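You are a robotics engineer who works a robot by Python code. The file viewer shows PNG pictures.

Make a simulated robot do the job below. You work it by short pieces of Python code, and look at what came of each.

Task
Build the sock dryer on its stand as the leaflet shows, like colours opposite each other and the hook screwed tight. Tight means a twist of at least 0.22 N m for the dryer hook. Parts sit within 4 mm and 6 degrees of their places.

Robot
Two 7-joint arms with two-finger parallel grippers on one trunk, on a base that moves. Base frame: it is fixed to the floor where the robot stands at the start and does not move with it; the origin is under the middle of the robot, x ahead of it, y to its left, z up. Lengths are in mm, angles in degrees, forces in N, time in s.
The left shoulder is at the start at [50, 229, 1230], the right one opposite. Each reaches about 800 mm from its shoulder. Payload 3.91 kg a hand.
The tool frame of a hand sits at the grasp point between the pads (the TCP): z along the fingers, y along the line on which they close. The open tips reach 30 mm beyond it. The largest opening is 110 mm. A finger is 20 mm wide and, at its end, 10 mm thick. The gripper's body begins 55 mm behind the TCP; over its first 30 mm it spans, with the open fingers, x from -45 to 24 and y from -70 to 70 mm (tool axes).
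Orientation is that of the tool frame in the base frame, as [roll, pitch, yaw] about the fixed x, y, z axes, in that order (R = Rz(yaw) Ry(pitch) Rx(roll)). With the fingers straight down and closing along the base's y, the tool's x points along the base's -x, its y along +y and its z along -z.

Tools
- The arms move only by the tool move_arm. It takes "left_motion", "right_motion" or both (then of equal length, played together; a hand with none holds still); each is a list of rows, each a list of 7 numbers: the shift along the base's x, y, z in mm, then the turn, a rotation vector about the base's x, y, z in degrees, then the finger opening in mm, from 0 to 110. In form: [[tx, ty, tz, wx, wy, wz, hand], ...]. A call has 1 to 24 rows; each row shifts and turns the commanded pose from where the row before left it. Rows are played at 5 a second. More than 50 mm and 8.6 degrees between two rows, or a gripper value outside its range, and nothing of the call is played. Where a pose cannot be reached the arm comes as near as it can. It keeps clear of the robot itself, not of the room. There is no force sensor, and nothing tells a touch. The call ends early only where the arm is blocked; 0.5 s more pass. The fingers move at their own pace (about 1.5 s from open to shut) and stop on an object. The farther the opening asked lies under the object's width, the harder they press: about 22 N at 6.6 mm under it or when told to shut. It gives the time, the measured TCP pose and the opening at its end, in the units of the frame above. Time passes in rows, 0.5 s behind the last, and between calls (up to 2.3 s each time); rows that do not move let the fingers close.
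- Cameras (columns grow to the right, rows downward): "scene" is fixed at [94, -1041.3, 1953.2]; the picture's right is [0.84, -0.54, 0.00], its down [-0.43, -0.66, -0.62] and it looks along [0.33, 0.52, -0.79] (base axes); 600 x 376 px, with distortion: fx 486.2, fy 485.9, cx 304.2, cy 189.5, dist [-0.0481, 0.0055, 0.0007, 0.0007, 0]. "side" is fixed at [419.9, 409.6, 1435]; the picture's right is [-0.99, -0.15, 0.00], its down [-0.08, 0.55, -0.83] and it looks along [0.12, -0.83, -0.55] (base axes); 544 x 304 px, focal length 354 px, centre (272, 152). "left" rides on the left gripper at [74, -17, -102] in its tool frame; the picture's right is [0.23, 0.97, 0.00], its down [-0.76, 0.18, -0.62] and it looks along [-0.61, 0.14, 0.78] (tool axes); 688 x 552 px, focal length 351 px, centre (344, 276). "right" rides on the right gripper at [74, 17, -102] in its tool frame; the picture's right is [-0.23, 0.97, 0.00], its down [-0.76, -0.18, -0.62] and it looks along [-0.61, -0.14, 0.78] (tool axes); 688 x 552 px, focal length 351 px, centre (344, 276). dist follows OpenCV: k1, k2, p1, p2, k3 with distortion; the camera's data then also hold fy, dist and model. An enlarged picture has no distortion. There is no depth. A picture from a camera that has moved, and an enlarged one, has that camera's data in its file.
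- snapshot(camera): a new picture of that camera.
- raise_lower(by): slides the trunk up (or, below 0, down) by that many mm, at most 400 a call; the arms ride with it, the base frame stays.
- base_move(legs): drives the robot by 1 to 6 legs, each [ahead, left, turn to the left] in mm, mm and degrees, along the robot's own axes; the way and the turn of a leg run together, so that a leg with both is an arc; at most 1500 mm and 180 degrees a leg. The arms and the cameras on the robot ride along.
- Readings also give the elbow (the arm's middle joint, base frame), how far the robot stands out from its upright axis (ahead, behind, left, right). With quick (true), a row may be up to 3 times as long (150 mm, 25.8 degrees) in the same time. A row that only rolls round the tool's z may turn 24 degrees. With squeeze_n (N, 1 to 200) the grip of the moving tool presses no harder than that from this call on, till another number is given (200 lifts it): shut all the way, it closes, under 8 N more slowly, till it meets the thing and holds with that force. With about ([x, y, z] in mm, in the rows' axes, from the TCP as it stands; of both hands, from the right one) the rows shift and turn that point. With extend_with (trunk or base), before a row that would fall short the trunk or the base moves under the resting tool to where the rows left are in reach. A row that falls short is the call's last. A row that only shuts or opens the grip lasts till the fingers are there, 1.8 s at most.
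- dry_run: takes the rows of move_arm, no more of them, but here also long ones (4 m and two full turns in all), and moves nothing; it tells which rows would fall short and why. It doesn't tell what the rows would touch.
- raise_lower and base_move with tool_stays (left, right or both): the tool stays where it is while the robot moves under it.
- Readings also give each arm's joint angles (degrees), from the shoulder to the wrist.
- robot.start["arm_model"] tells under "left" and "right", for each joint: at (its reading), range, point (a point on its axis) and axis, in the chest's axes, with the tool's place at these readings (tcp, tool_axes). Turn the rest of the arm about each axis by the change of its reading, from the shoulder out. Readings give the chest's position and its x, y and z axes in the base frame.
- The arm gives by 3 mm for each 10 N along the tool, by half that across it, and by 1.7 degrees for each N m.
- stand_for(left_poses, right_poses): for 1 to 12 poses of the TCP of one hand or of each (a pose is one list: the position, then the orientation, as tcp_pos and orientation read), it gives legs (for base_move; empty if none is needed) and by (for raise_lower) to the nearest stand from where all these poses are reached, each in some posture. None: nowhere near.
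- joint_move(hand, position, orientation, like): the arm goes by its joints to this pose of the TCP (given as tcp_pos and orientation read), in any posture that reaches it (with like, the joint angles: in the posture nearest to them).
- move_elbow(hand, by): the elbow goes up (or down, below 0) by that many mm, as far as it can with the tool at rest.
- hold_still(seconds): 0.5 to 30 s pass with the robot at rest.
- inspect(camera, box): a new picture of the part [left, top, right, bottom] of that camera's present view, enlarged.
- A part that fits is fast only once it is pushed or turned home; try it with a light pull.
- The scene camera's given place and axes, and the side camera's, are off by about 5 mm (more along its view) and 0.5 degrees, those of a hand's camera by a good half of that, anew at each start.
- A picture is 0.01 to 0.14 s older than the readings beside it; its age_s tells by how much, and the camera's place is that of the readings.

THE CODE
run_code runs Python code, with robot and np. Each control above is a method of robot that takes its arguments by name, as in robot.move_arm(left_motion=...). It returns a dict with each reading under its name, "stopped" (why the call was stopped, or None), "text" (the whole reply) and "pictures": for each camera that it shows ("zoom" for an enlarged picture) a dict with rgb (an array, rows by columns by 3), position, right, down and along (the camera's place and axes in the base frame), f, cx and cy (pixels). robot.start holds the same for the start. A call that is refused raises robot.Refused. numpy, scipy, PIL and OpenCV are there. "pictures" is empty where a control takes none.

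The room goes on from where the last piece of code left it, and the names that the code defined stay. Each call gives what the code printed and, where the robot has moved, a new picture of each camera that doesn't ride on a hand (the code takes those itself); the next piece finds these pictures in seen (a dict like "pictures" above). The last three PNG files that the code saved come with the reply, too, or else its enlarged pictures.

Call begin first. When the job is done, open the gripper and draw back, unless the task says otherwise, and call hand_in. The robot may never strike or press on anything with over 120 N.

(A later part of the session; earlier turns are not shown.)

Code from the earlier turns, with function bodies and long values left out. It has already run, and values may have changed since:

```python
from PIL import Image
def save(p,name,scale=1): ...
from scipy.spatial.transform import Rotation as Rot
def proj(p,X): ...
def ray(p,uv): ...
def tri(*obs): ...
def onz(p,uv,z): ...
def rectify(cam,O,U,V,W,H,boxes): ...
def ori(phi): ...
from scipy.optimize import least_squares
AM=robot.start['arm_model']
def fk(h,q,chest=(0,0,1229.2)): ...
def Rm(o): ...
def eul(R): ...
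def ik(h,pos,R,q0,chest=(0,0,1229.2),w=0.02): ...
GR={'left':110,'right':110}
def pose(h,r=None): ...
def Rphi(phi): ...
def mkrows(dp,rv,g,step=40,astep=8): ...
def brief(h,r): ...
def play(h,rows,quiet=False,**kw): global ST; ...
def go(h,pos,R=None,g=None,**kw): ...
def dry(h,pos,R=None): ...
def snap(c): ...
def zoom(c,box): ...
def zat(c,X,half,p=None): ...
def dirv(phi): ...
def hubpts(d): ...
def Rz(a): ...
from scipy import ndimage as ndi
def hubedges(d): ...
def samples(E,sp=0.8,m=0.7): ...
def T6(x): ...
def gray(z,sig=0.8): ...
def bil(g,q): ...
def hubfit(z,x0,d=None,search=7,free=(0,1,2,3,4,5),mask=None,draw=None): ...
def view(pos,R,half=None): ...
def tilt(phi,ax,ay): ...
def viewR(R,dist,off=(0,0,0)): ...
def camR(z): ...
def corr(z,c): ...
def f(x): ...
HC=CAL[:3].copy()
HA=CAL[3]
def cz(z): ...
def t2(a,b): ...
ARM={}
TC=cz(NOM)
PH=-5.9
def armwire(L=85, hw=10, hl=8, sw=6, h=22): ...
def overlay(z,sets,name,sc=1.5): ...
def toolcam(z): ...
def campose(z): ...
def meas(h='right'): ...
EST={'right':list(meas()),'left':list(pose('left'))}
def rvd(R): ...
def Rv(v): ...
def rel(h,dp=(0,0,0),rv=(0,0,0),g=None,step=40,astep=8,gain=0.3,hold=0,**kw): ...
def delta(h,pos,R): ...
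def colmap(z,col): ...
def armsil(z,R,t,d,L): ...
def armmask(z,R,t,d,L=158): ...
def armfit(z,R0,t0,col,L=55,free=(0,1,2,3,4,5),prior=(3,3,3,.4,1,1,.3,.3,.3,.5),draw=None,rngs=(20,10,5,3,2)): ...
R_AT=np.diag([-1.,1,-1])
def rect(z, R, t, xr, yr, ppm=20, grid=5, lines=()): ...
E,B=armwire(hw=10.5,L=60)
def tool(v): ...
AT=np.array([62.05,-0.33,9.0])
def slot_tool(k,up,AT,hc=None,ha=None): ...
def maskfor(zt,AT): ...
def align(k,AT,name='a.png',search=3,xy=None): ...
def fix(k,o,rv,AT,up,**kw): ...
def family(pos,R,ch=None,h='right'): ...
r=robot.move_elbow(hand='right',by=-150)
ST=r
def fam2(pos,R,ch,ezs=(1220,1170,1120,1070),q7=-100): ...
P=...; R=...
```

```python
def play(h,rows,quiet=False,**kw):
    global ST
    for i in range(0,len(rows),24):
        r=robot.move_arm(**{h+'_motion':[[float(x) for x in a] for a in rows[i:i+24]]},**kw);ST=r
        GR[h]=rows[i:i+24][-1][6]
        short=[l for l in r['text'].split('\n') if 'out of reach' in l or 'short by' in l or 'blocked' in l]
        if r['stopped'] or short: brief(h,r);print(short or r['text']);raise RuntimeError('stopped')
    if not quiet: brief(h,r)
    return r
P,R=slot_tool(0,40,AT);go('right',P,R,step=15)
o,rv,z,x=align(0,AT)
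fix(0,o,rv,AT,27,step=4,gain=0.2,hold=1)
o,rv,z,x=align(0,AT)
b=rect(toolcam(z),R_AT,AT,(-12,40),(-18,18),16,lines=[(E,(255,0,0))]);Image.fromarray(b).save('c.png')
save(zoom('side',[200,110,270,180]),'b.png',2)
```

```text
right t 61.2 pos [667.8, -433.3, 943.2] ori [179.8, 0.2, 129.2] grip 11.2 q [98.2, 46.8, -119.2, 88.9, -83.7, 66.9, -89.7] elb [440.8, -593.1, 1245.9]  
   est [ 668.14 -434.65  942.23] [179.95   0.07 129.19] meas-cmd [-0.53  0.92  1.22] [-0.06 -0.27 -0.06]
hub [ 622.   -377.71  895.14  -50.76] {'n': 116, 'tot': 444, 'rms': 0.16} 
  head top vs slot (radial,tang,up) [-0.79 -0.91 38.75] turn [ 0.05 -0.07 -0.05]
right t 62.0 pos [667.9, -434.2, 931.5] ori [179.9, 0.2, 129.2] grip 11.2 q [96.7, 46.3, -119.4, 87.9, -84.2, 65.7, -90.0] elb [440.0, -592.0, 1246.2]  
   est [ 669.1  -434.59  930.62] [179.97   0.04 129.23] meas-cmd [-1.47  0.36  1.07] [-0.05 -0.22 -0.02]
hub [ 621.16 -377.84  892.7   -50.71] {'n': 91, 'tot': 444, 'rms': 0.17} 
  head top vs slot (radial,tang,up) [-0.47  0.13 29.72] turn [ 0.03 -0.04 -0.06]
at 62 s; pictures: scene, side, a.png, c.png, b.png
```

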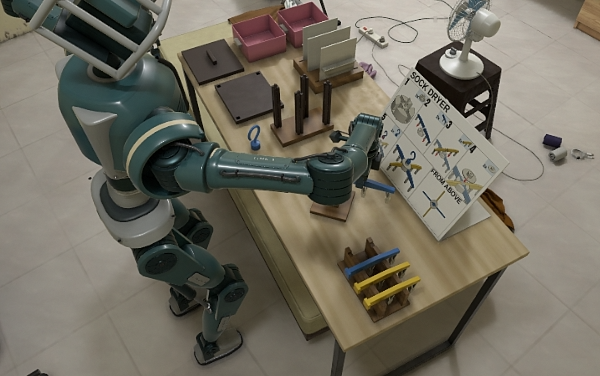

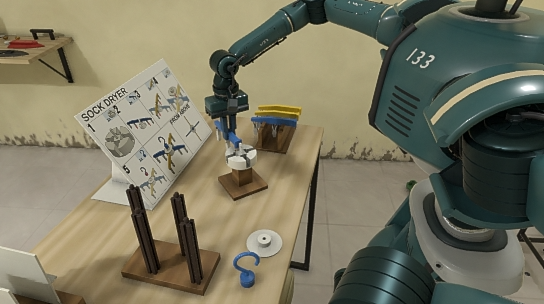

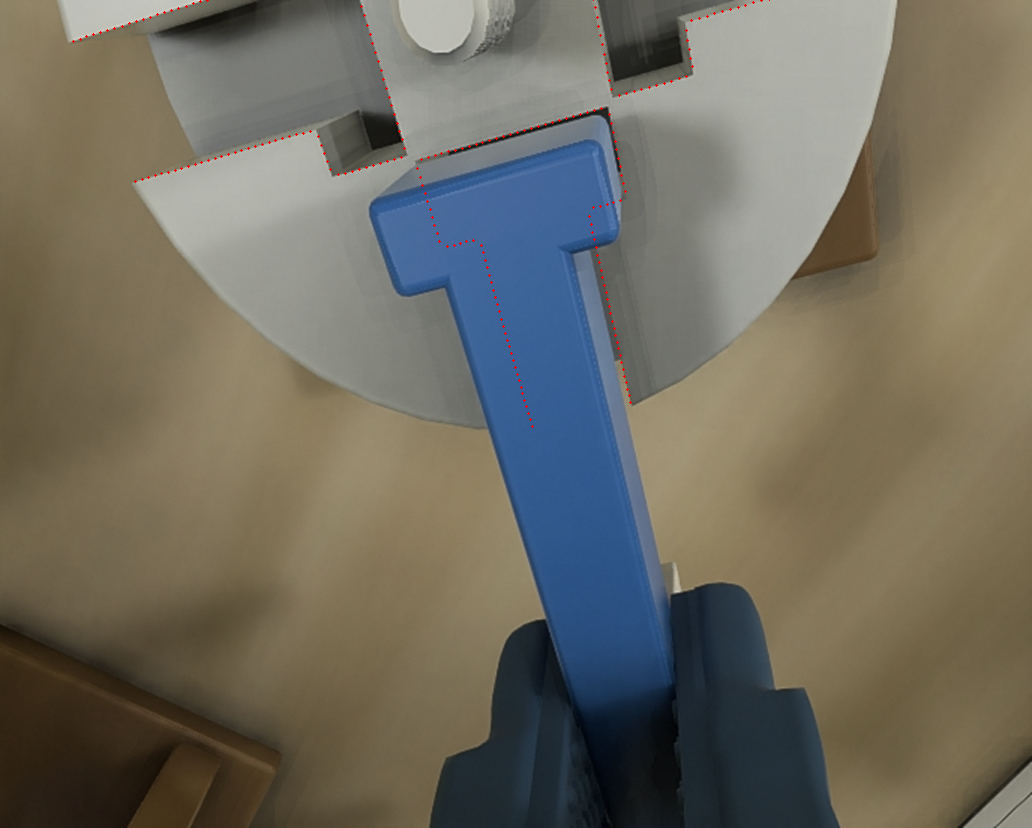

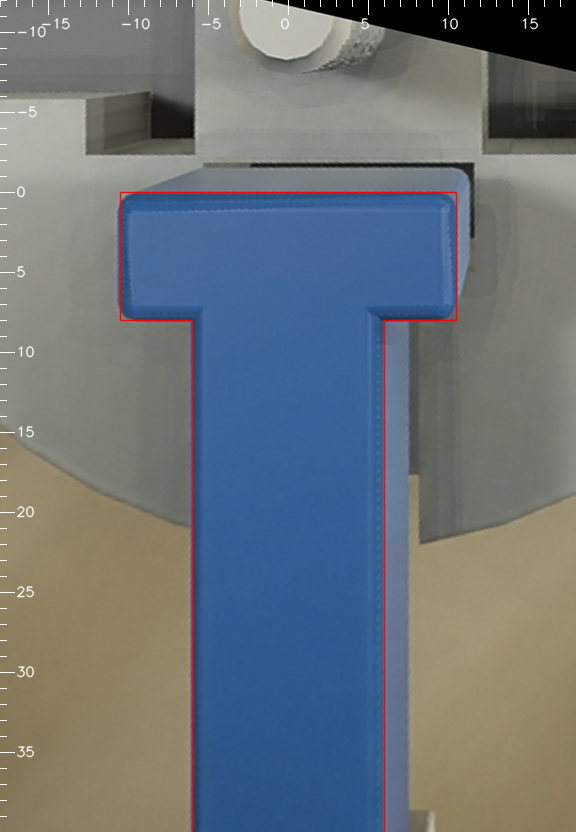

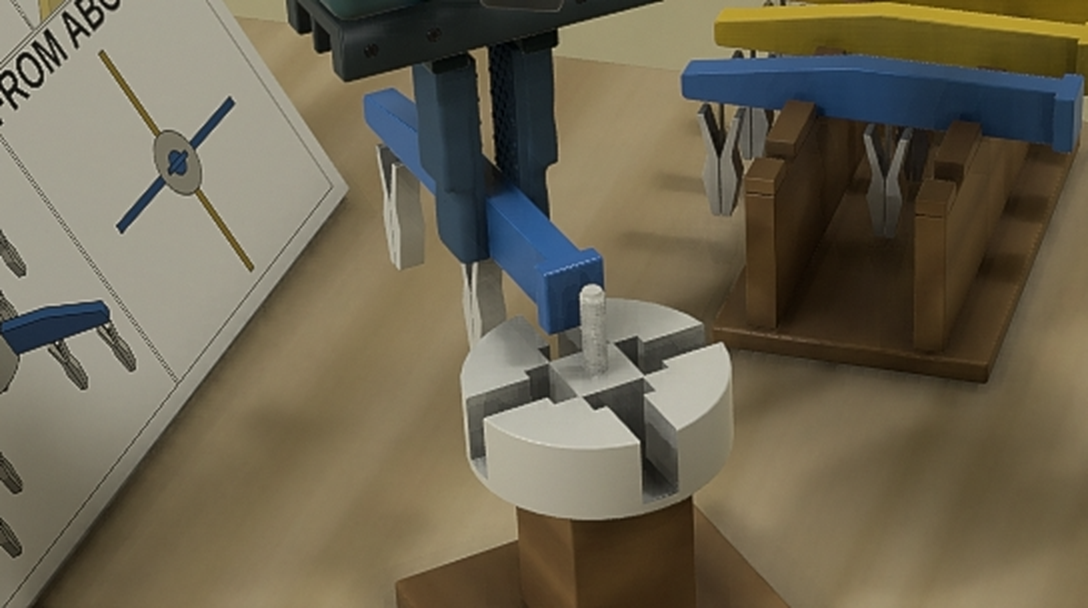

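```python
fix(0,o,rv*0,AT,24.5,step=3,gain=0.1,hold=1)
o,rv,z,x=align(0,AT)
b=rect(toolcam(z),R_AT,AT,(-12,40),(-18,18),16,lines=[(E,(255,0,0))]);Image.fromarray(b).save('c.png')
```

```text
right t 62.9 pos [668.1, -435.1, 925.7] ori [179.8, 0.2, 129.2] grip 11.2 q [96.1, 46.1, -119.4, 87.4, -84.4, 65.0, -90.1] elb [443.7, -589.0, 1237.6]  
   est [ 669.19 -435.06  925.45] [179.95   0.05 129.23] meas-cmd [-1.11 -0.26  0.4 ] [-0.   -0.27 -0.04]
hub [ 620.83 -378.36  893.34  -50.71] {'n': 85, 'tot': 444, 'rms': 0.18} 
  head top vs slot (radial,tang,up) [ 0.41  0.29 23.5 ] turn [ 0.05 -0.05 -0.06]
at 63 s; pictures: scene, side, a.png, c.png
```

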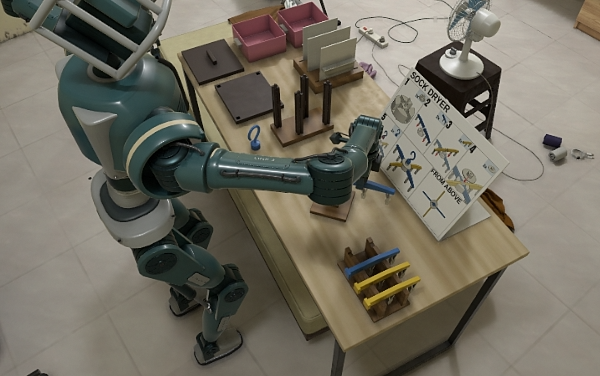

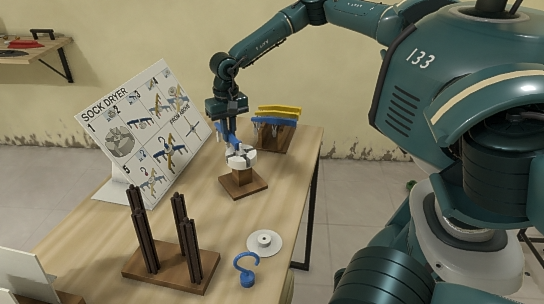

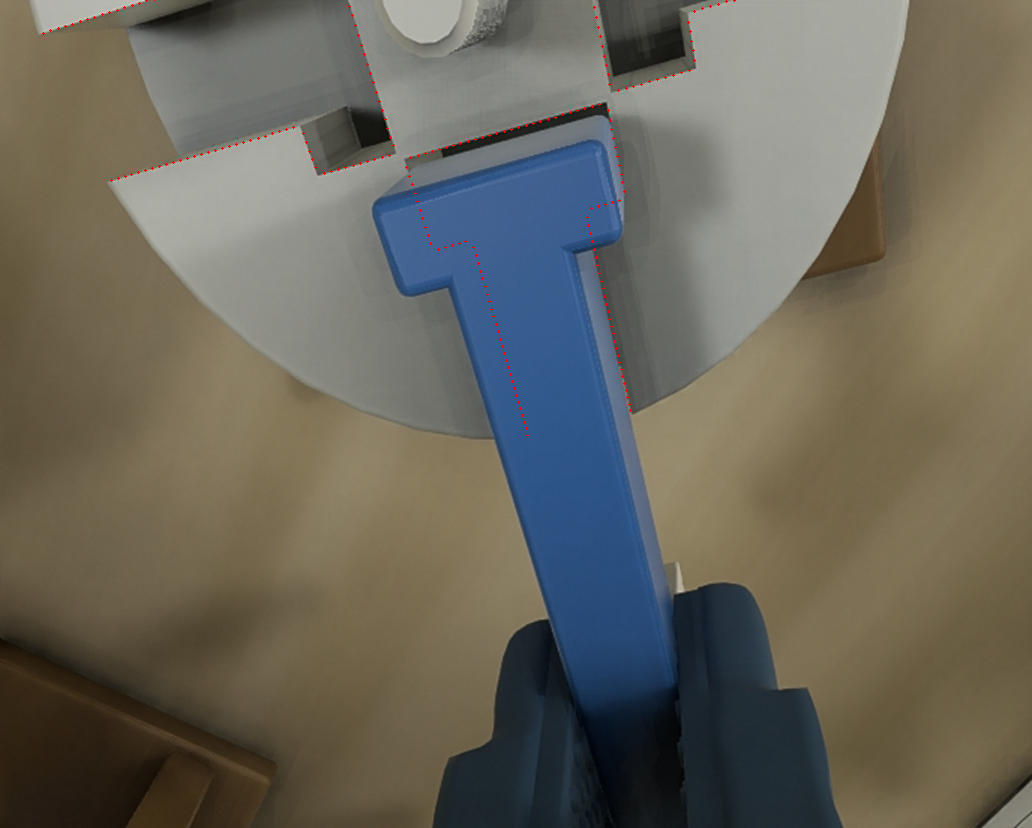

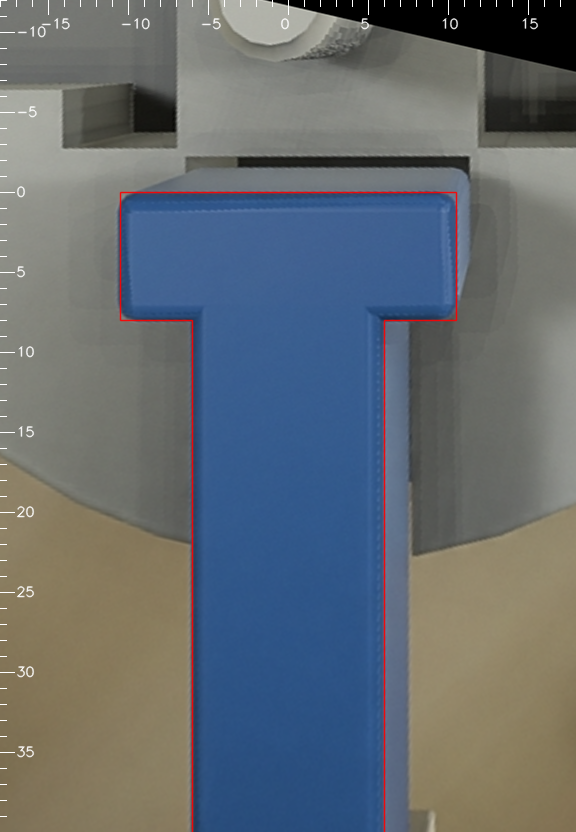

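```python
def chk(k,AT,name='c.png'):
    global o,rv,z,x
    o,rv,z,x=align(k,AT,name=None)
    return rect(toolcam(z),R_AT,AT,(-12,40),(-18,18),14,lines=[(E,(255,0,0))])
fix(0,o,rv*0,AT,o[2],gain=0.0,hold=1)
a=chk(0,AT)
if max(abs(o[:2]))<0.25:
    fix(0,o,rv*0,AT,18.5,step=1.2,gain=0.0,hold=1)
    b=chk(0,AT);a=np.hstack([a,b])
Image.fromarray(a).save('c.png')
```

```text
right t 63.4 pos [668.0, -435.0, 925.7] ori [179.8, 0.2, 129.2] grip 11.2 q [96.0, 46.0, -119.4, 87.4, -84.4, 65.1, -90.1] elb [443.7, -589.0, 1237.6]  
   est [ 668.71 -434.93  925.45] [179.95   0.05 129.23] meas-cmd [-0.58 -0.26  0.3 ] [-0.   -0.23 -0.04]
hub [ 621.   -378.44  893.55  -50.72] {'n': 88, 'tot': 444, 'rms': 0.17} 
  head top vs slot (radial,tang,up) [ 0.13  0.26 23.18] turn [ 0.05 -0.05 -0.05]
at 63 s; pictures: scene, side, c.png
```

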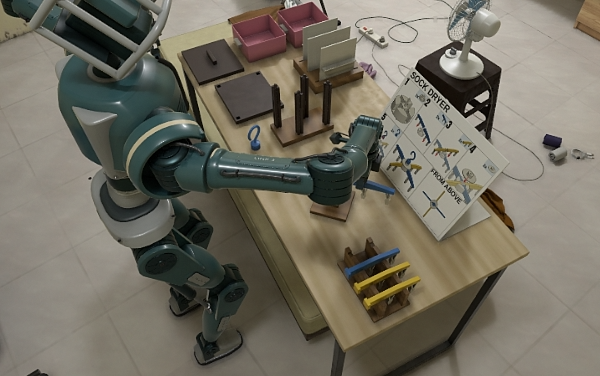

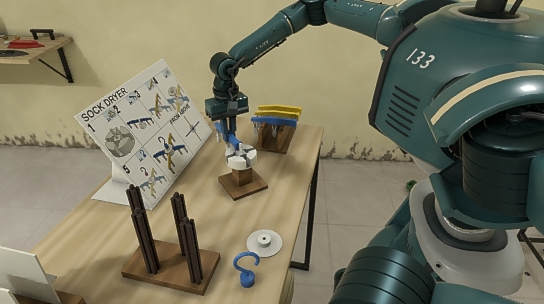

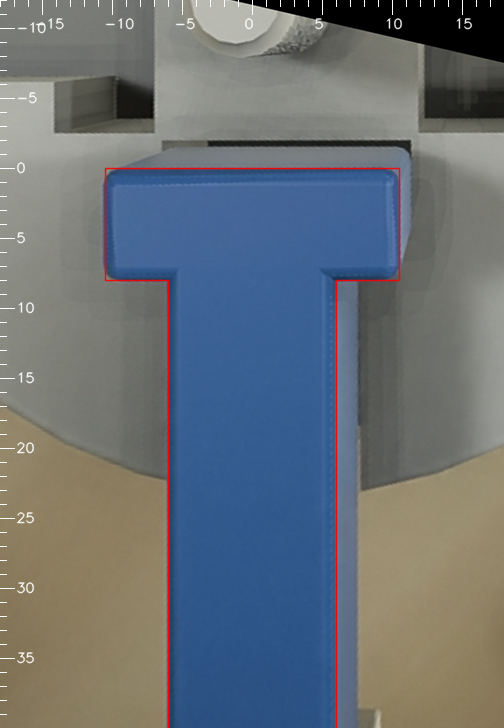

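```python
fix(0,o,rv*0,AT,18.5,step=1.2,gain=0.0,hold=1)
a=chk(0,AT)
Image.fromarray(a).save('c.png')
save(zoom('side',[200,110,270,180]),'b.png',2)
```

```text
right t 64.5 pos [667.7, -434.6, 921.0] ori [179.8, 0.2, 129.2] grip 11.2 q [95.5, 45.9, -119.5, 87.3, -84.7, 64.5, -89.9] elb [443.9, -588.6, 1237.9]  
   est [ 668.43 -434.99  920.76] [179.95   0.05 129.23] meas-cmd [-1.06  0.82 -0.07] [-0.01 -0.21 -0.05]
hub [ 620.14 -377.24  892.76  -50.8 ] {'n': 94, 'tot': 444, 'rms': 0.21} 
  head top vs slot (radial,tang,up) [-0.44  0.27 18.57] turn [ 0.05 -0.05  0.03]
at 65 s; pictures: scene, side, c.png, b.png
```

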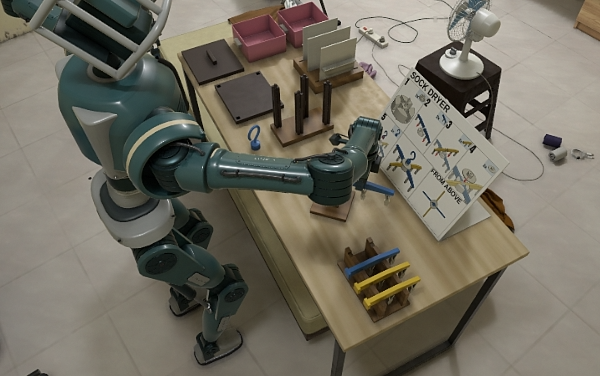

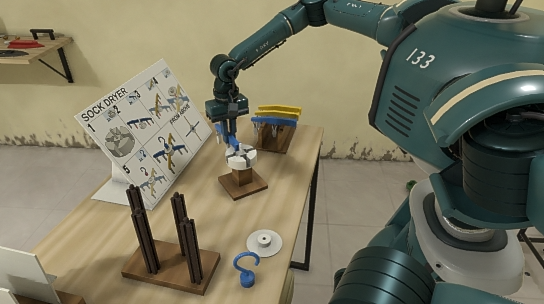

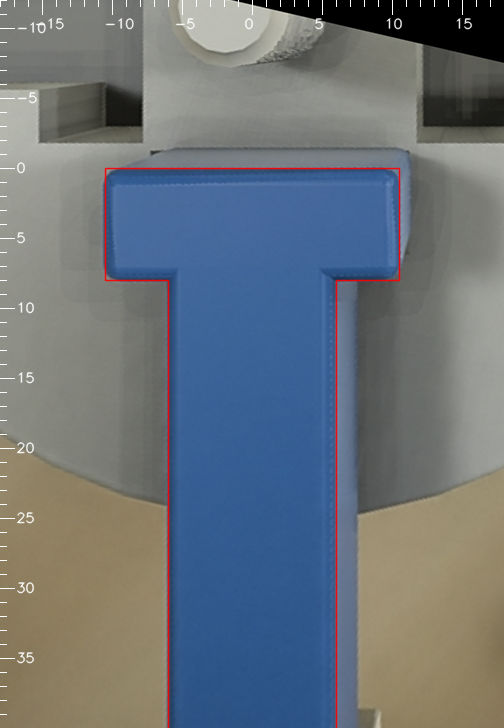

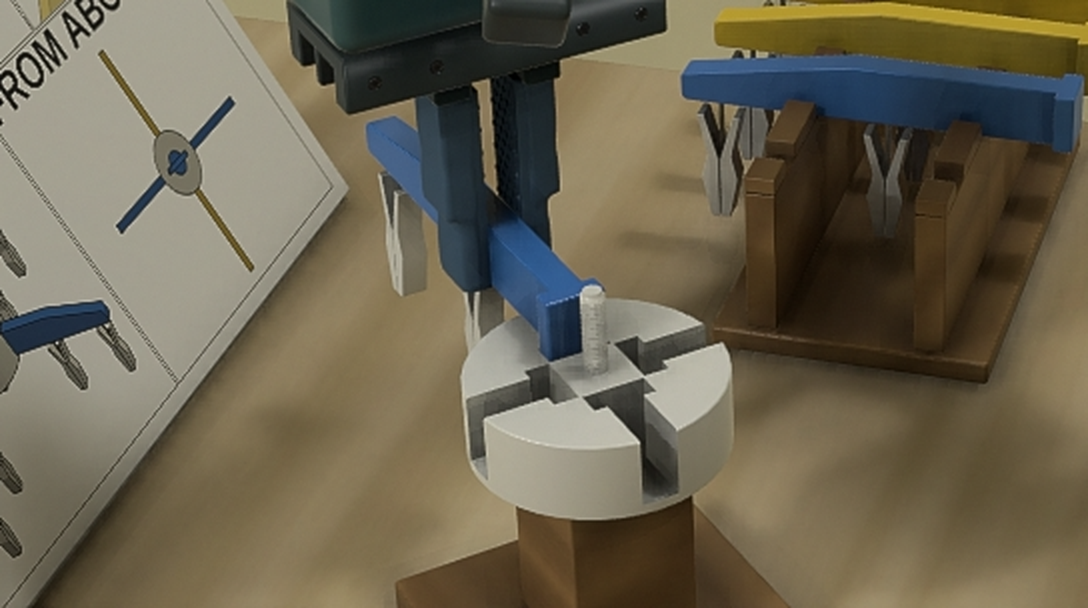

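```python
ims=[]
for up in (11,4):
    oo=o.copy();oo[:2]*=0.6
    fix(0,oo,rv*0,AT,up,step=1.5,gain=0.0,hold=1)
    ims.append(chk(0,AT))
Image.fromarray(np.hstack(ims)).save('c.png')
save(zoom('side',[200,110,270,180]),'b.png',2)
```

```text
right t 66.2 pos [669.0, -436.3, 913.8] ori [179.8, 0.2, 129.2] grip 11.2 q [94.5, 45.6, -119.6, 86.6, -85.1, 63.7, -90.1] elb [445.3, -590.2, 1232.3]  
   est [ 668.47 -435.3   913.19] [179.95   0.05 129.23] meas-cmd [-0.09 -0.8  -0.28] [-0.02 -0.22 -0.06]
hub [ 620.83 -378.51  892.49  -50.75] {'n': 84, 'tot': 444, 'rms': 0.19} 
  head top vs slot (radial,tang,up) [ 0.25 -0.28 10.48] turn [ 0.05 -0.05 -0.02]
right t 67.5 pos [668.6, -434.7, 907.0] ori [179.8, 0.2, 129.2] grip 11.2 q [93.7, 45.3, -119.6, 86.0, -85.3, 63.1, -90.3] elb [447.8, -591.2, 1230.0]  
   est [ 668.5  -435.08  906.72] [179.95   0.05 129.23] meas-cmd [ 0.49 -0.47  0.42] [ 0.01 -0.24 -0.09]
hub [ 622.21 -379.22  893.21  -50.72] {'n': 83, 'tot': 444, 'rms': 0.2} 
  head top vs slot (radial,tang,up) [0.25 0.04 4.99] turn [ 0.05 -0.05 -0.05]
at 68 s; pictures: scene, side, c.png, b.png
```

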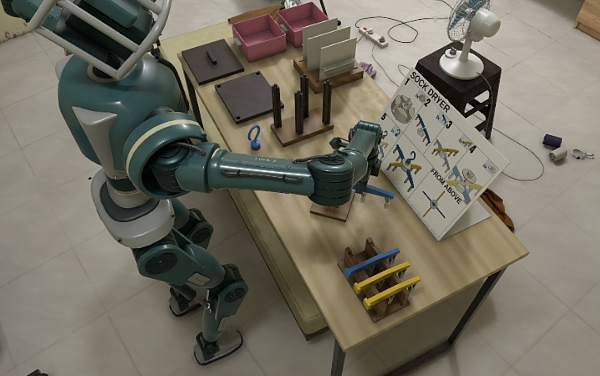

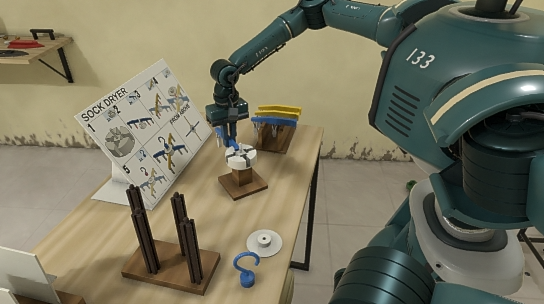

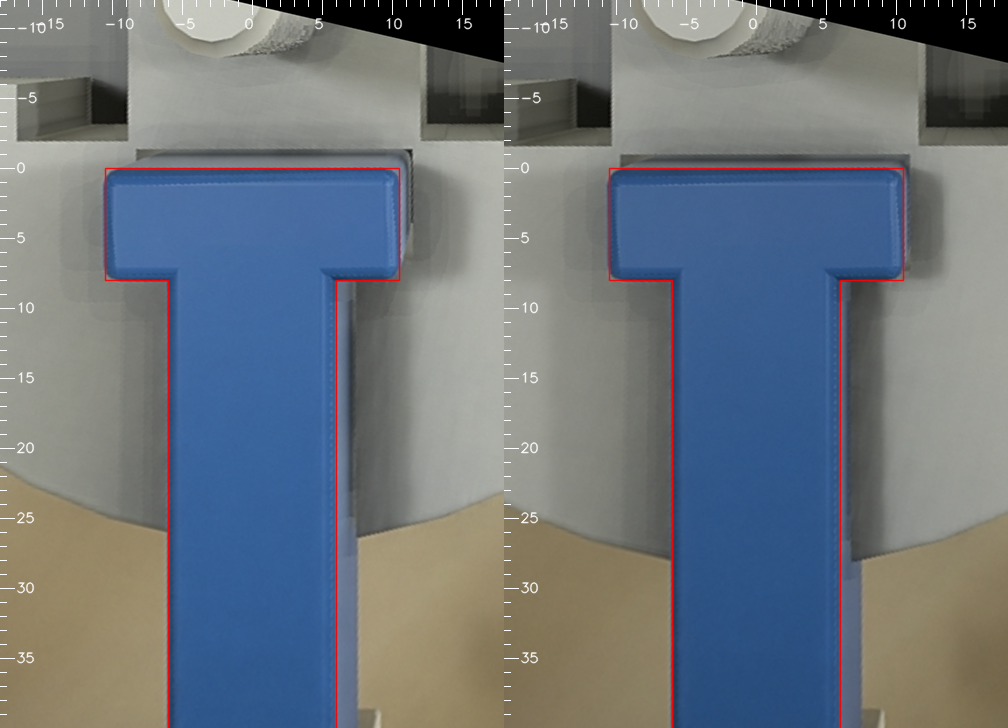

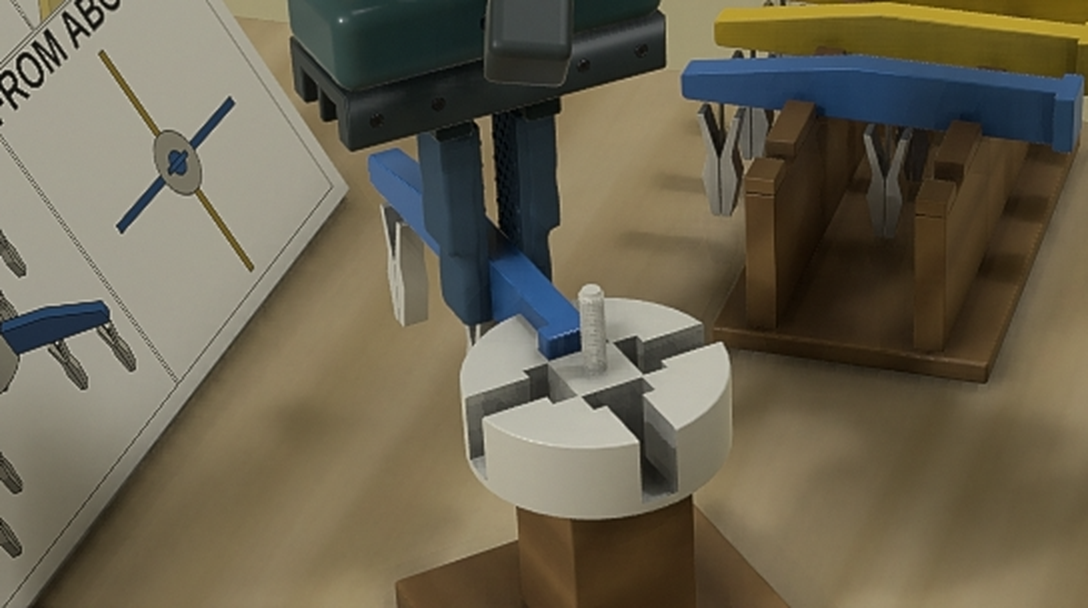

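```python
ims=[]
for dz in (-3.5,-2):
    rel('right',(0,0,dz),step=1.0,gain=0.0,hold=1)
    ims.append(chk(0,AT))
Image.fromarray(np.hstack(ims)).save('c.png')
save(zoom('side',[200,110,270,180]),'b.png',2)
```

```text
right t 68.6 pos [667.4, -435.9, 903.2] ori [179.8, 0.2, 129.2] grip 11.2 q [93.2, 45.1, -119.7, 85.7, -85.5, 62.7, -90.2] elb [447.9, -588.5, 1228.1]  
   est [ 668.5  -435.08  903.22] [179.95   0.05 129.23] meas-cmd [-0.6  -0.64 -0.89] [-0.03 -0.15 -0.07]
hub [ 621.58 -378.36  891.17  -50.72] {'n': 86, 'tot': 444, 'rms': 0.21} 
  head top vs slot (radial,tang,up) [ 0.01 -0.23  1.23] turn [ 0.05 -0.05 -0.05]
right t 69.3 pos [668.6, -434.7, 901.1] ori [179.8, 0.2, 129.2] grip 11.2 q [93.0, 45.0, -119.7, 85.5, -85.5, 62.5, -90.3] elb [446.2, -588.3, 1227.3]  
   est [ 668.5  -435.08  901.22] [179.95   0.05 129.23] meas-cmd [ 0.44 -0.49 -0.38] [ 0.   -0.22 -0.09]
hub [ 622.26 -379.59  892.14  -50.6 ] {'n': 86, 'tot': 444, 'rms': 0.2} 
  head top vs slot (radial,tang,up) [-0.1   0.11 -0.64] turn [ 0.05 -0.05 -0.17]
at 69 s; pictures: scene, side, c.png, b.png
```

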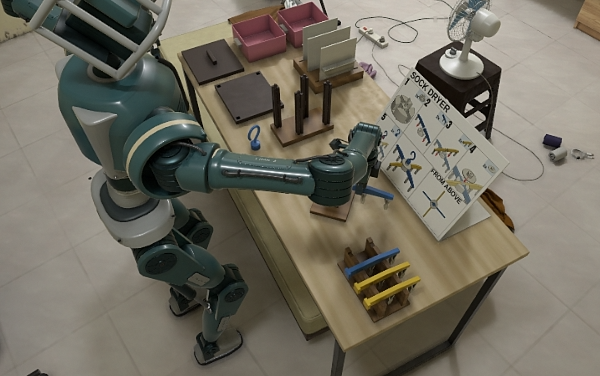

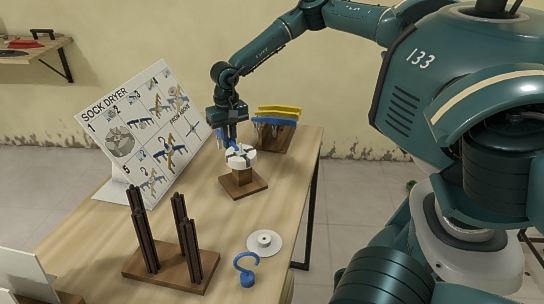

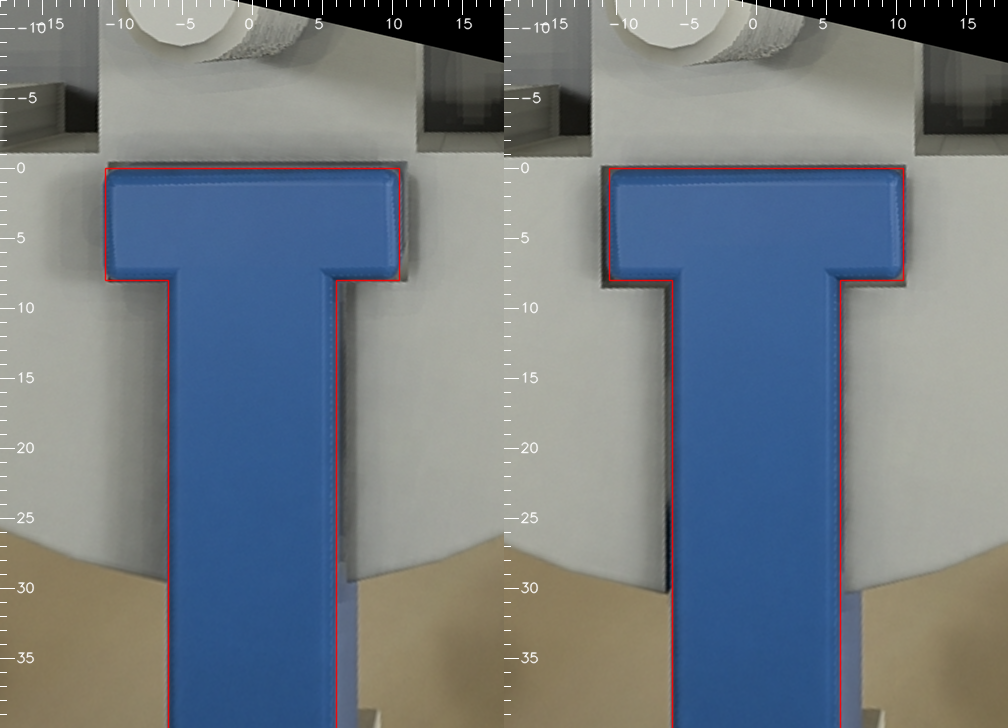

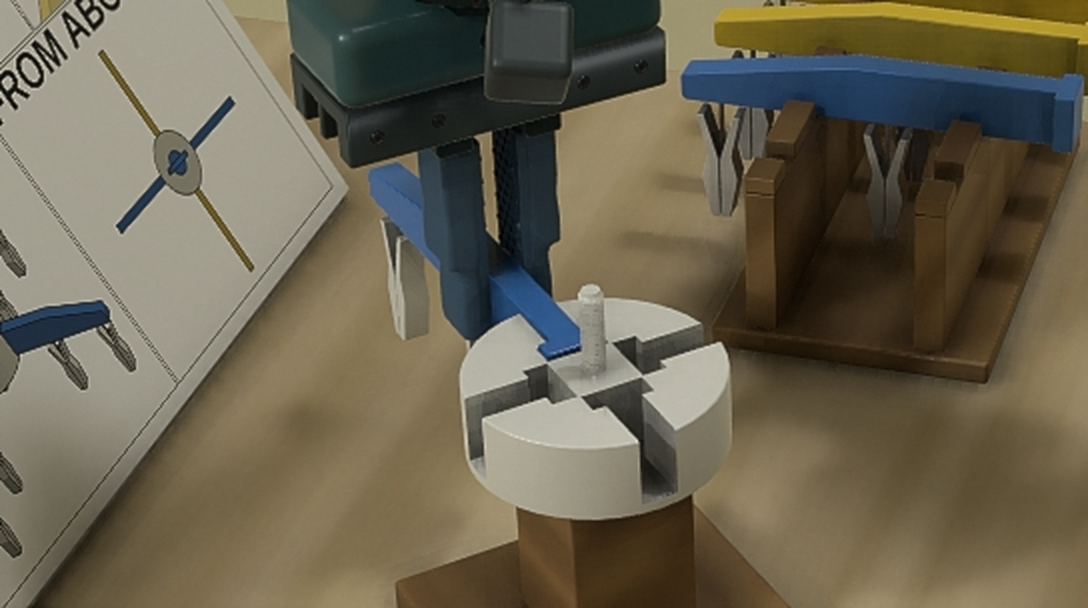

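```python
ims=[]
rel('right',(0,0,-1),step=1.0,gain=0.0,hold=1)
ims.append(chk(0,AT))
s1=zoom('side',[215,125,265,175])
rel('right',g=34,gain=0,hold=2)
ims.append(chk(0,AT))
s2=zoom('side',[215,125,265,175])
Image.fromarray(np.hstack(ims)).save('c.png')
Image.fromarray(np.vstack([s1['rgb'],s2['rgb']])).resize((1088,1216),Image.LANCZOS).save('b.png')
```

```text
right t 69.9 pos [669.3, -433.9, 900.7] ori [179.8, 0.2, 129.2] grip 11.2 q [92.8, 44.9, -119.7, 85.4, -85.6, 62.4, -90.3] elb [449.3, -584.7, 1229.5]  
   est [ 668.5  -435.08  900.22] [179.95   0.05 129.23] meas-cmd [ 1.05  0.4  -0.33] [ 0.   -0.23 -0.1 ]
hub [ 622.92 -378.25  892.53  -50.55] {'n': 85, 'tot': 444, 'rms': 0.2} 
  head top vs slot (radial,tang,up) [ 0.09 -0.23 -2.51] turn [ 0.05 -0.05 -0.22]
right t 71.1 pos [669.5, -434.0, 900.7] ori [180.0, -0.3, 129.0] grip 34.1 q [92.6, 44.8, -119.5, 84.9, -84.9, 62.6, -90.9] elb [447.2, -584.0, 1226.2]  
   est [ 668.5  -435.08  900.22] [179.95   0.05 129.23] meas-cmd [0.8  0.01 0.12] [ 0.24  0.23 -0.17]
hub [ 622.94 -379.86  893.67  -50.68] {'n': 102, 'tot': 444, 'rms': 0.3} 
  head top vs slot (radial,tang,up) [-1.09 -0.18 -2.76] turn [ 0.05 -0.05 -0.09]
at 71 s; pictures: scene, side, c.png, b.png
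```

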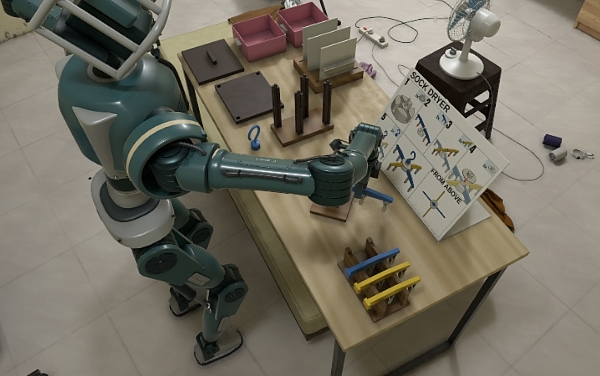

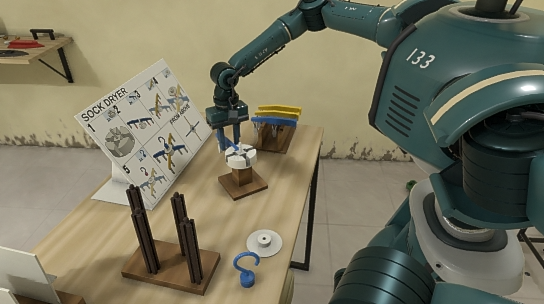

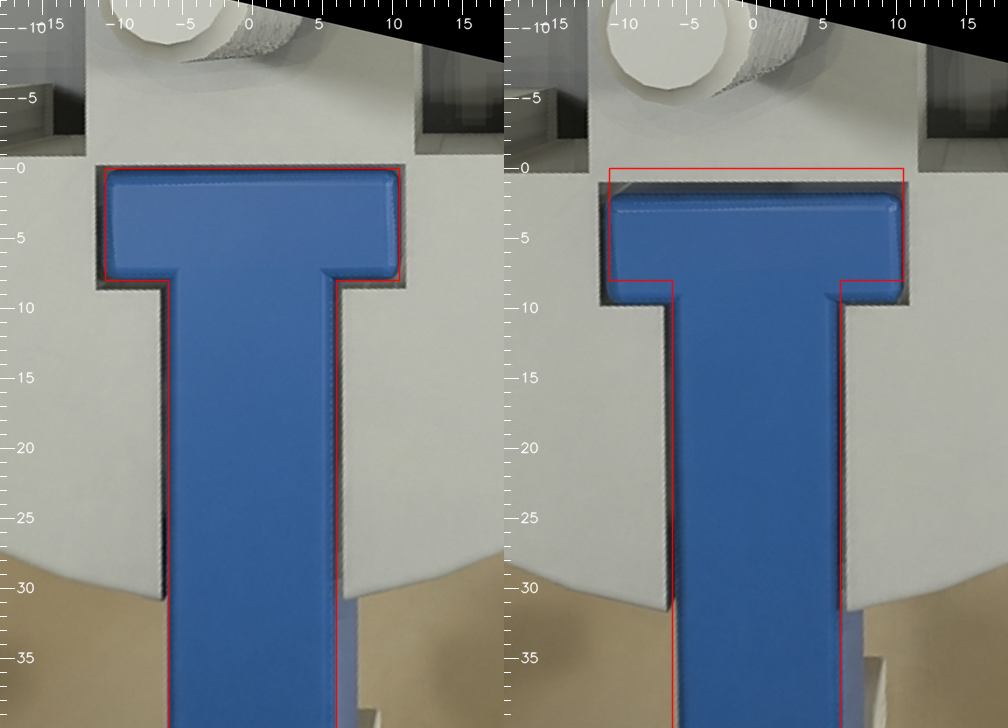

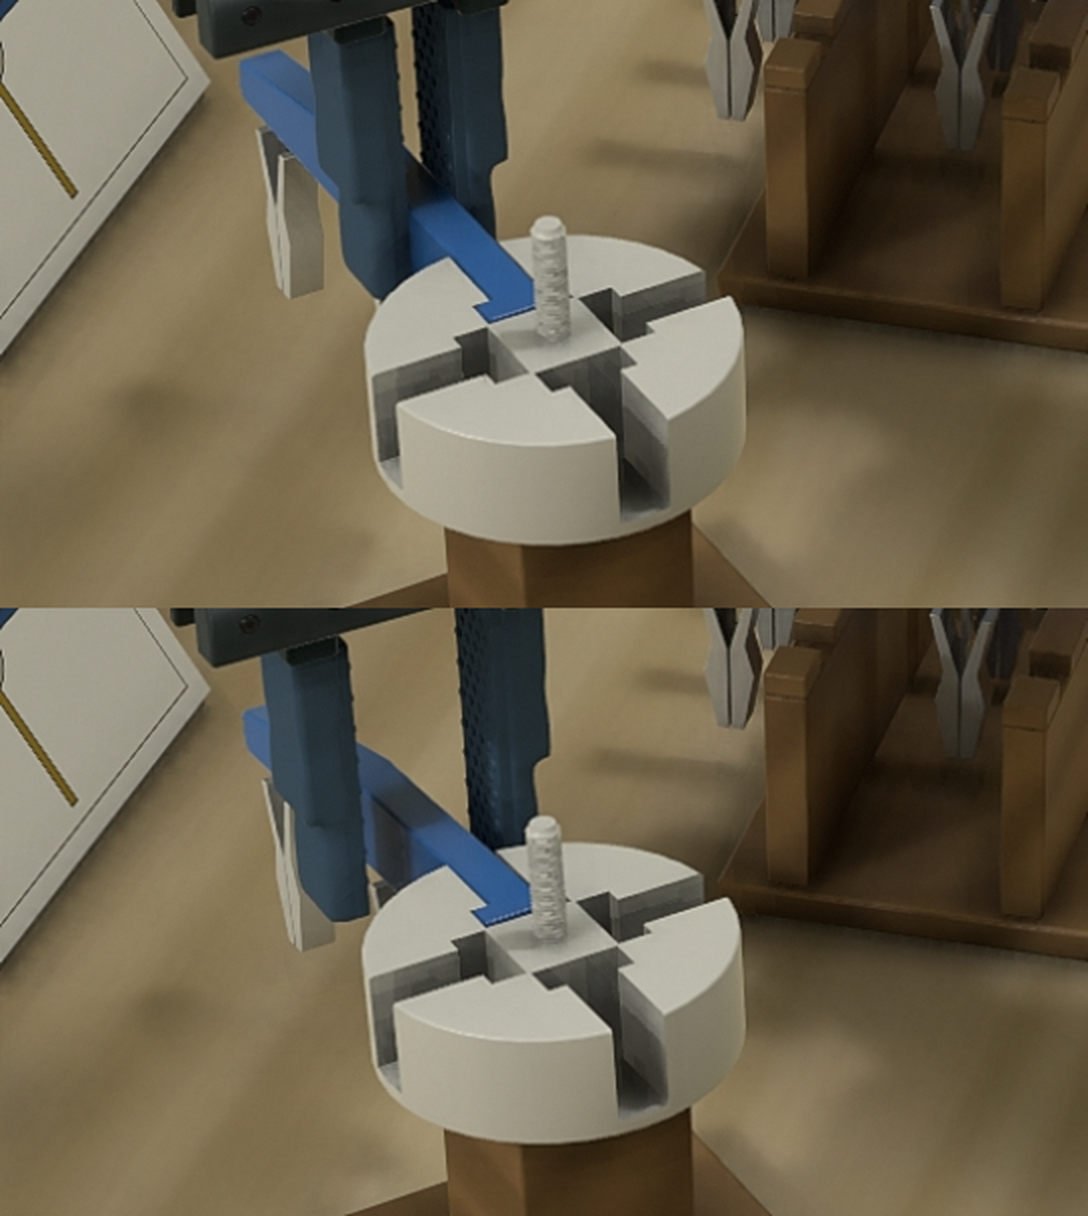

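```python
rel('right',(0,0,60),step=15,gain=0.3)
go('right',HC+dirv(HA)*15+[0,0,95],Rphi(HA),g=80)
def hubview(name='a.png',skip=()):
    p=cz(snap('right'));d=np.dot(HC-p['position'],p['along'])
    z=cz(zat('right',HC,351/d*66,p))
    p,R=campose(z);R=EST['right'][1];p=EST['right'][0];Rc=R@camR(TC);z['right'],z['down'],z['along']=Rc.T;z['position']=p+R@TC['position']
    x,info,_=hubfit(z,list(HC)+[HA],search=5,draw=name);print('hub',x,info);return x,z
HX,z=hubview()
```

```text
right t 72.3 pos [669.8, -435.6, 959.3] ori [179.9, -0.2, 129.0] grip 34.1 q [99.0, 47.7, -117.0, 89.0, -82.9, 69.8, -90.6] elb [433.8, -592.2, 1252.5]  
   est [ 668.74 -435.28  959.98] [179.92  -0.04 129.19] meas-cmd [ 0.8  -0.68 -0.79] [ 0.31  0.1  -0.13]
right t 73.3 pos [630.5, -387.8, 987.4] ori [-179.8, 0.0, 129.0] grip 80.4 q [104.7, 47.2, -118.2, 101.1, -83.2, 71.5, -78.8] elb [433.7, -595.2, 1272.1]  
   est [ 630.75 -389.39  987.54] [-179.95   -0.01  129.15] meas-cmd [-0.21  0.41 -1.07] [-0.1   0.15 -0.21]
hub [ 623.07 -378.2   894.88  -50.71    1.97    1.53] {'n': 433, 'tot': 444, 'rms': 0.33}
at 73 s; pictures: scene, side, a.png
```

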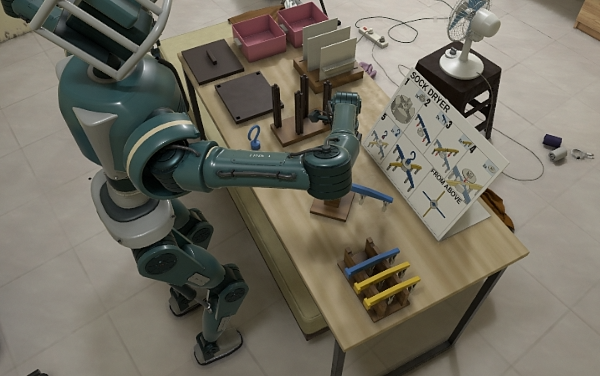

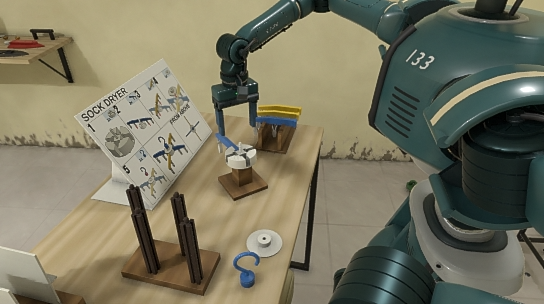

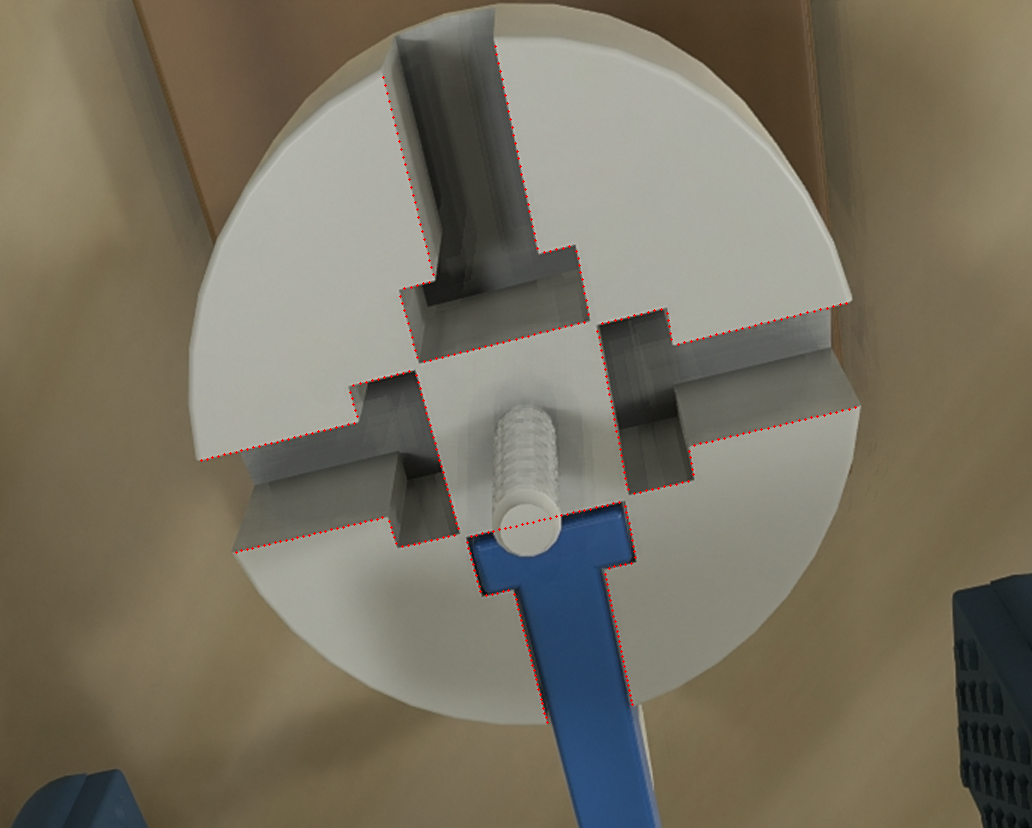

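```python
rel('right',(0,0,20))
r=robot.base_move(legs=[[0,-90,0]]);ST=r;brief('right',r);print(r['robot x, y, heading']);EST['right']=list(meas());EST['left']=list(pose('left'))
def headread(z,AT0,col,dbg=False):
    # centre line and end of the head's top face in the tool frame, from the silhouette edges that the camera sees
    zt=toolcam(z);g=colmap(zt,col)
    def edge(p,n,tt,L,rng=5):
        us=np.linspace(-L,L,15);ts=np.arange(-rng,rng,.04)
        P=np.array(p)+us[:,None,None]*np.array(tt)+ts[None,:,None]*np.array(n)
        v=bil(g,proj(zt,P.reshape(-1,3)@R_AT.T+AT0)).reshape(len(us),len(ts)).mean(0)
        d=-ndi.gaussian_filter1d(v,2,order=1);return ts[d.argmax()]
    yl=-6-edge((17,-6,0),(0,-1,0),(1,0,0),5,4)
    yl2=-6-edge((40,-6,0),(0,-1,0),(1,0,0),3,4)
    y0=yl+6
    xb=8+edge((8,y0-8.2,0),(1,0,0),(0,1,0),1.0,4)
    yh=y0-10.5-edge((xb-4,y0-10.5,0),(0,-1,0),(1,0,0),2,2)
    out=AT0+R_AT@np.array([xb-8+.03,(yl+6+yh+10.5)/2+.05,0])
    print('head in tool',out,'stem edge',round(yl,2),round(yl2,2),'head edge',round(yh,2),'yaw',round(np.degrees((yl2-yl)/23),2));return out
def hover_arm(k):
    g=ARM[k][0]+dirv(PH)*62
    go('right',[g[0],g[1],970],Rphi(PH),g=34)
    go('right',[g[0],g[1],910],Rphi(PH),g=34,step=20)
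    z=cz(zat('right',ARM[k][0]+dirv(PH)*30,170))
    A=headread(z,np.array([62,0,40.]),k[0])
    Image.fromarray(rect(toolcam(z),R_AT,A,(-6,60),(-25,25),12,lines=[(E,(255,0,0))])).save('a.png');return A
A=hover_arm('b2')
```

```text
right t 74.0 pos [632.4, -389.8, 1008.0] ori [-179.7, 0.0, 129.0] grip 80.4 q [106.0, 47.5, -117.3, 101.3, -82.0, 73.2, -79.1] elb [431.7, -596.6, 1283.8]  
   est [ 630.9  -389.33 1007.53] [-179.89   -0.01  129.13] meas-cmd [ 0.5   0.22 -0.05] [-0.11  0.17 -0.07]
right t 75.3 pos [629.8, -481.7, 1007.4] ori [-179.9, -0.2, 128.9] grip 80.4 q [105.9, 47.5, -117.3, 101.2, -82.0, 73.1, -79.2] elb [430.4, -689.0, 1283.5]  
[166.8, -240.8, -0.1]
right t 76.9 pos [548.5, -629.1, 970.1] ori [179.8, 0.1, 173.9] grip 33.8 q [105.3, 77.7, -120.8, 111.3, -92.7, 73.9, -141.0] elb [294.8, -769.6, 1242.2]  
   est [ 549.73 -628.79  969.87] [179.94   0.03 174.04] meas-cmd [-1.18 -0.12 -0.42] [ 0.2  -0.12 -0.19]
right t 77.9 pos [549.6, -626.9, 909.7] ori [-180.0, 0.0, 174.3] grip 33.8 q [97.0, 73.9, -123.1, 107.5, -96.4, 64.3, -139.9] elb [317.3, -761.0, 1231.9]  
   est [ 549.93 -628.27  909.9 ] [179.99   0.01 174.16] meas-cmd [-0.51  1.61 -0.33] [ 0.05 -0.03  0.2 ]
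head in tool [62.45 -1.65 40.  ] stem edge -7.72 -7.76 head edge -12.18 yaw -0.1
at 78 s; pictures: scene, side, a.png
```

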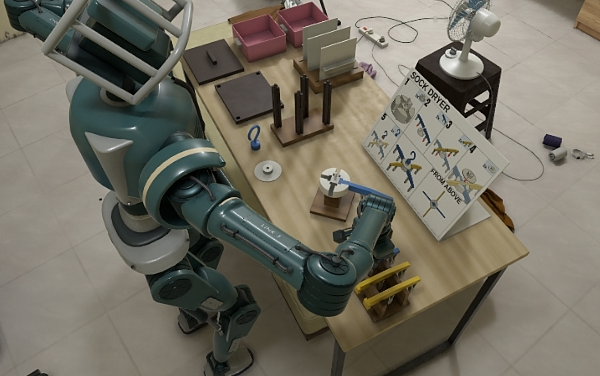

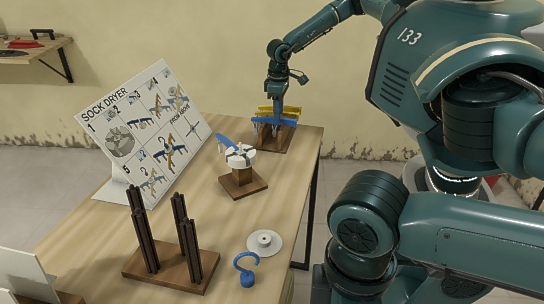

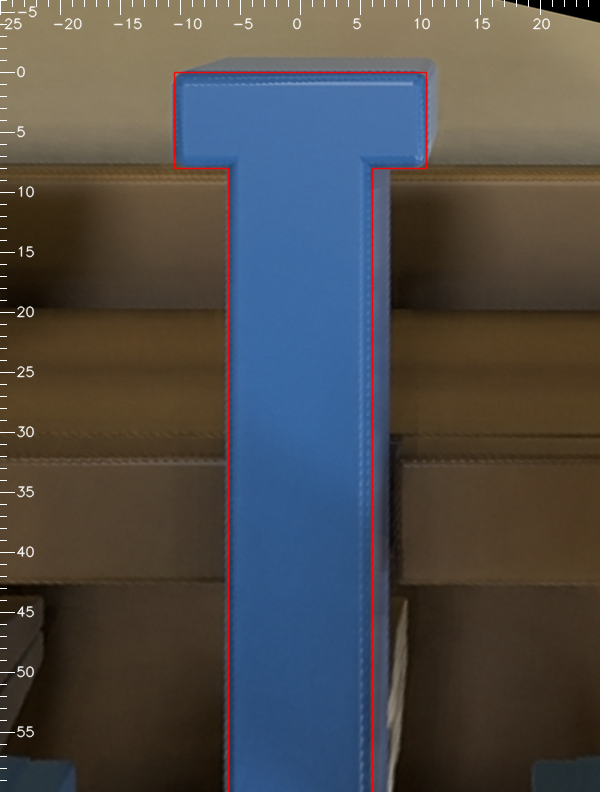

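```python
def pick_arm(k,A):
    d=tool([A[0]-62,A[1]+.33,0]);d[2]=879.2-EST['right'][0][2]
    rel('right',d,step=8,gain=.2)
    z=cz(zat('right',ARM[k][0]+dirv(PH)*30,200));A=headread(z,np.array([62,0,9.]),k[0])
    if abs(A[1]+.33)>.4: rel('right',tool([0,A[1]+.33,0]),gain=.1)
    rel('right',g=0,gain=.1)
    rel('right',(0,0,15),step=5)
    z=cz(zat('right',ARM[k][0]+dirv(PH)*30+[0,0,15],200));A=headread(z,np.array([62,0,9.]),k[0])
    Image.fromarray(rect(toolcam(z),R_AT,A,(-6,60),(-25,25),12,lines=[(E,(255,0,0))])).save('a.png')
    save(zoom('side',[240,95,310,160]),'b.png',2)
    return A
AT=pick_arm('b2',A)
```

```text
right t 79.2 pos [549.2, -628.3, 878.5] ori [-180.0, 0.0, 174.3] grip 33.8 q [92.7, 71.7, -123.9, 104.8, -97.9, 59.5, -139.4] elb [329.9, -756.0, 1222.7]  
   est [ 549.43 -629.23  879.26] [179.98   0.01 174.2 ] meas-cmd [0.41 1.53 0.28] [ 0.02 -0.03  0.2 ]
head in tool [62.21 -0.35  9.  ] stem edge -6.44 -6.64 head edge -10.86 yaw -0.5
right t 79.9 pos [549.1, -628.0, 878.4] ori [-180.0, 0.0, 174.3] grip 10.8 q [92.6, 71.7, -123.9, 104.9, -98.0, 59.4, -139.3] elb [329.9, -756.0, 1222.7]  
   est [ 549.45 -629.08  879.27] [179.98   0.02 174.22] meas-cmd [0.19 1.55 0.09] [ 0.01 -0.03  0.14]
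right t 80.9 pos [550.6, -626.7, 894.2] ori [-180.0, 0.0, 174.3] grip 10.8 q [94.1, 72.7, -123.0, 106.1, -97.4, 61.8, -139.5] elb [322.5, -762.6, 1226.7]  
   est [ 549.7  -628.4   893.99] [179.97   0.01 174.25] meas-cmd [ 0.82  2.25 -0.92] [0.04 0.   0.13]
head in tool [61.93 -0.33  9.  ] stem edge -6.4 -6.28 head edge -10.86 yaw 0.3
at 81 s; pictures: scene, side, a.png, b.png
```

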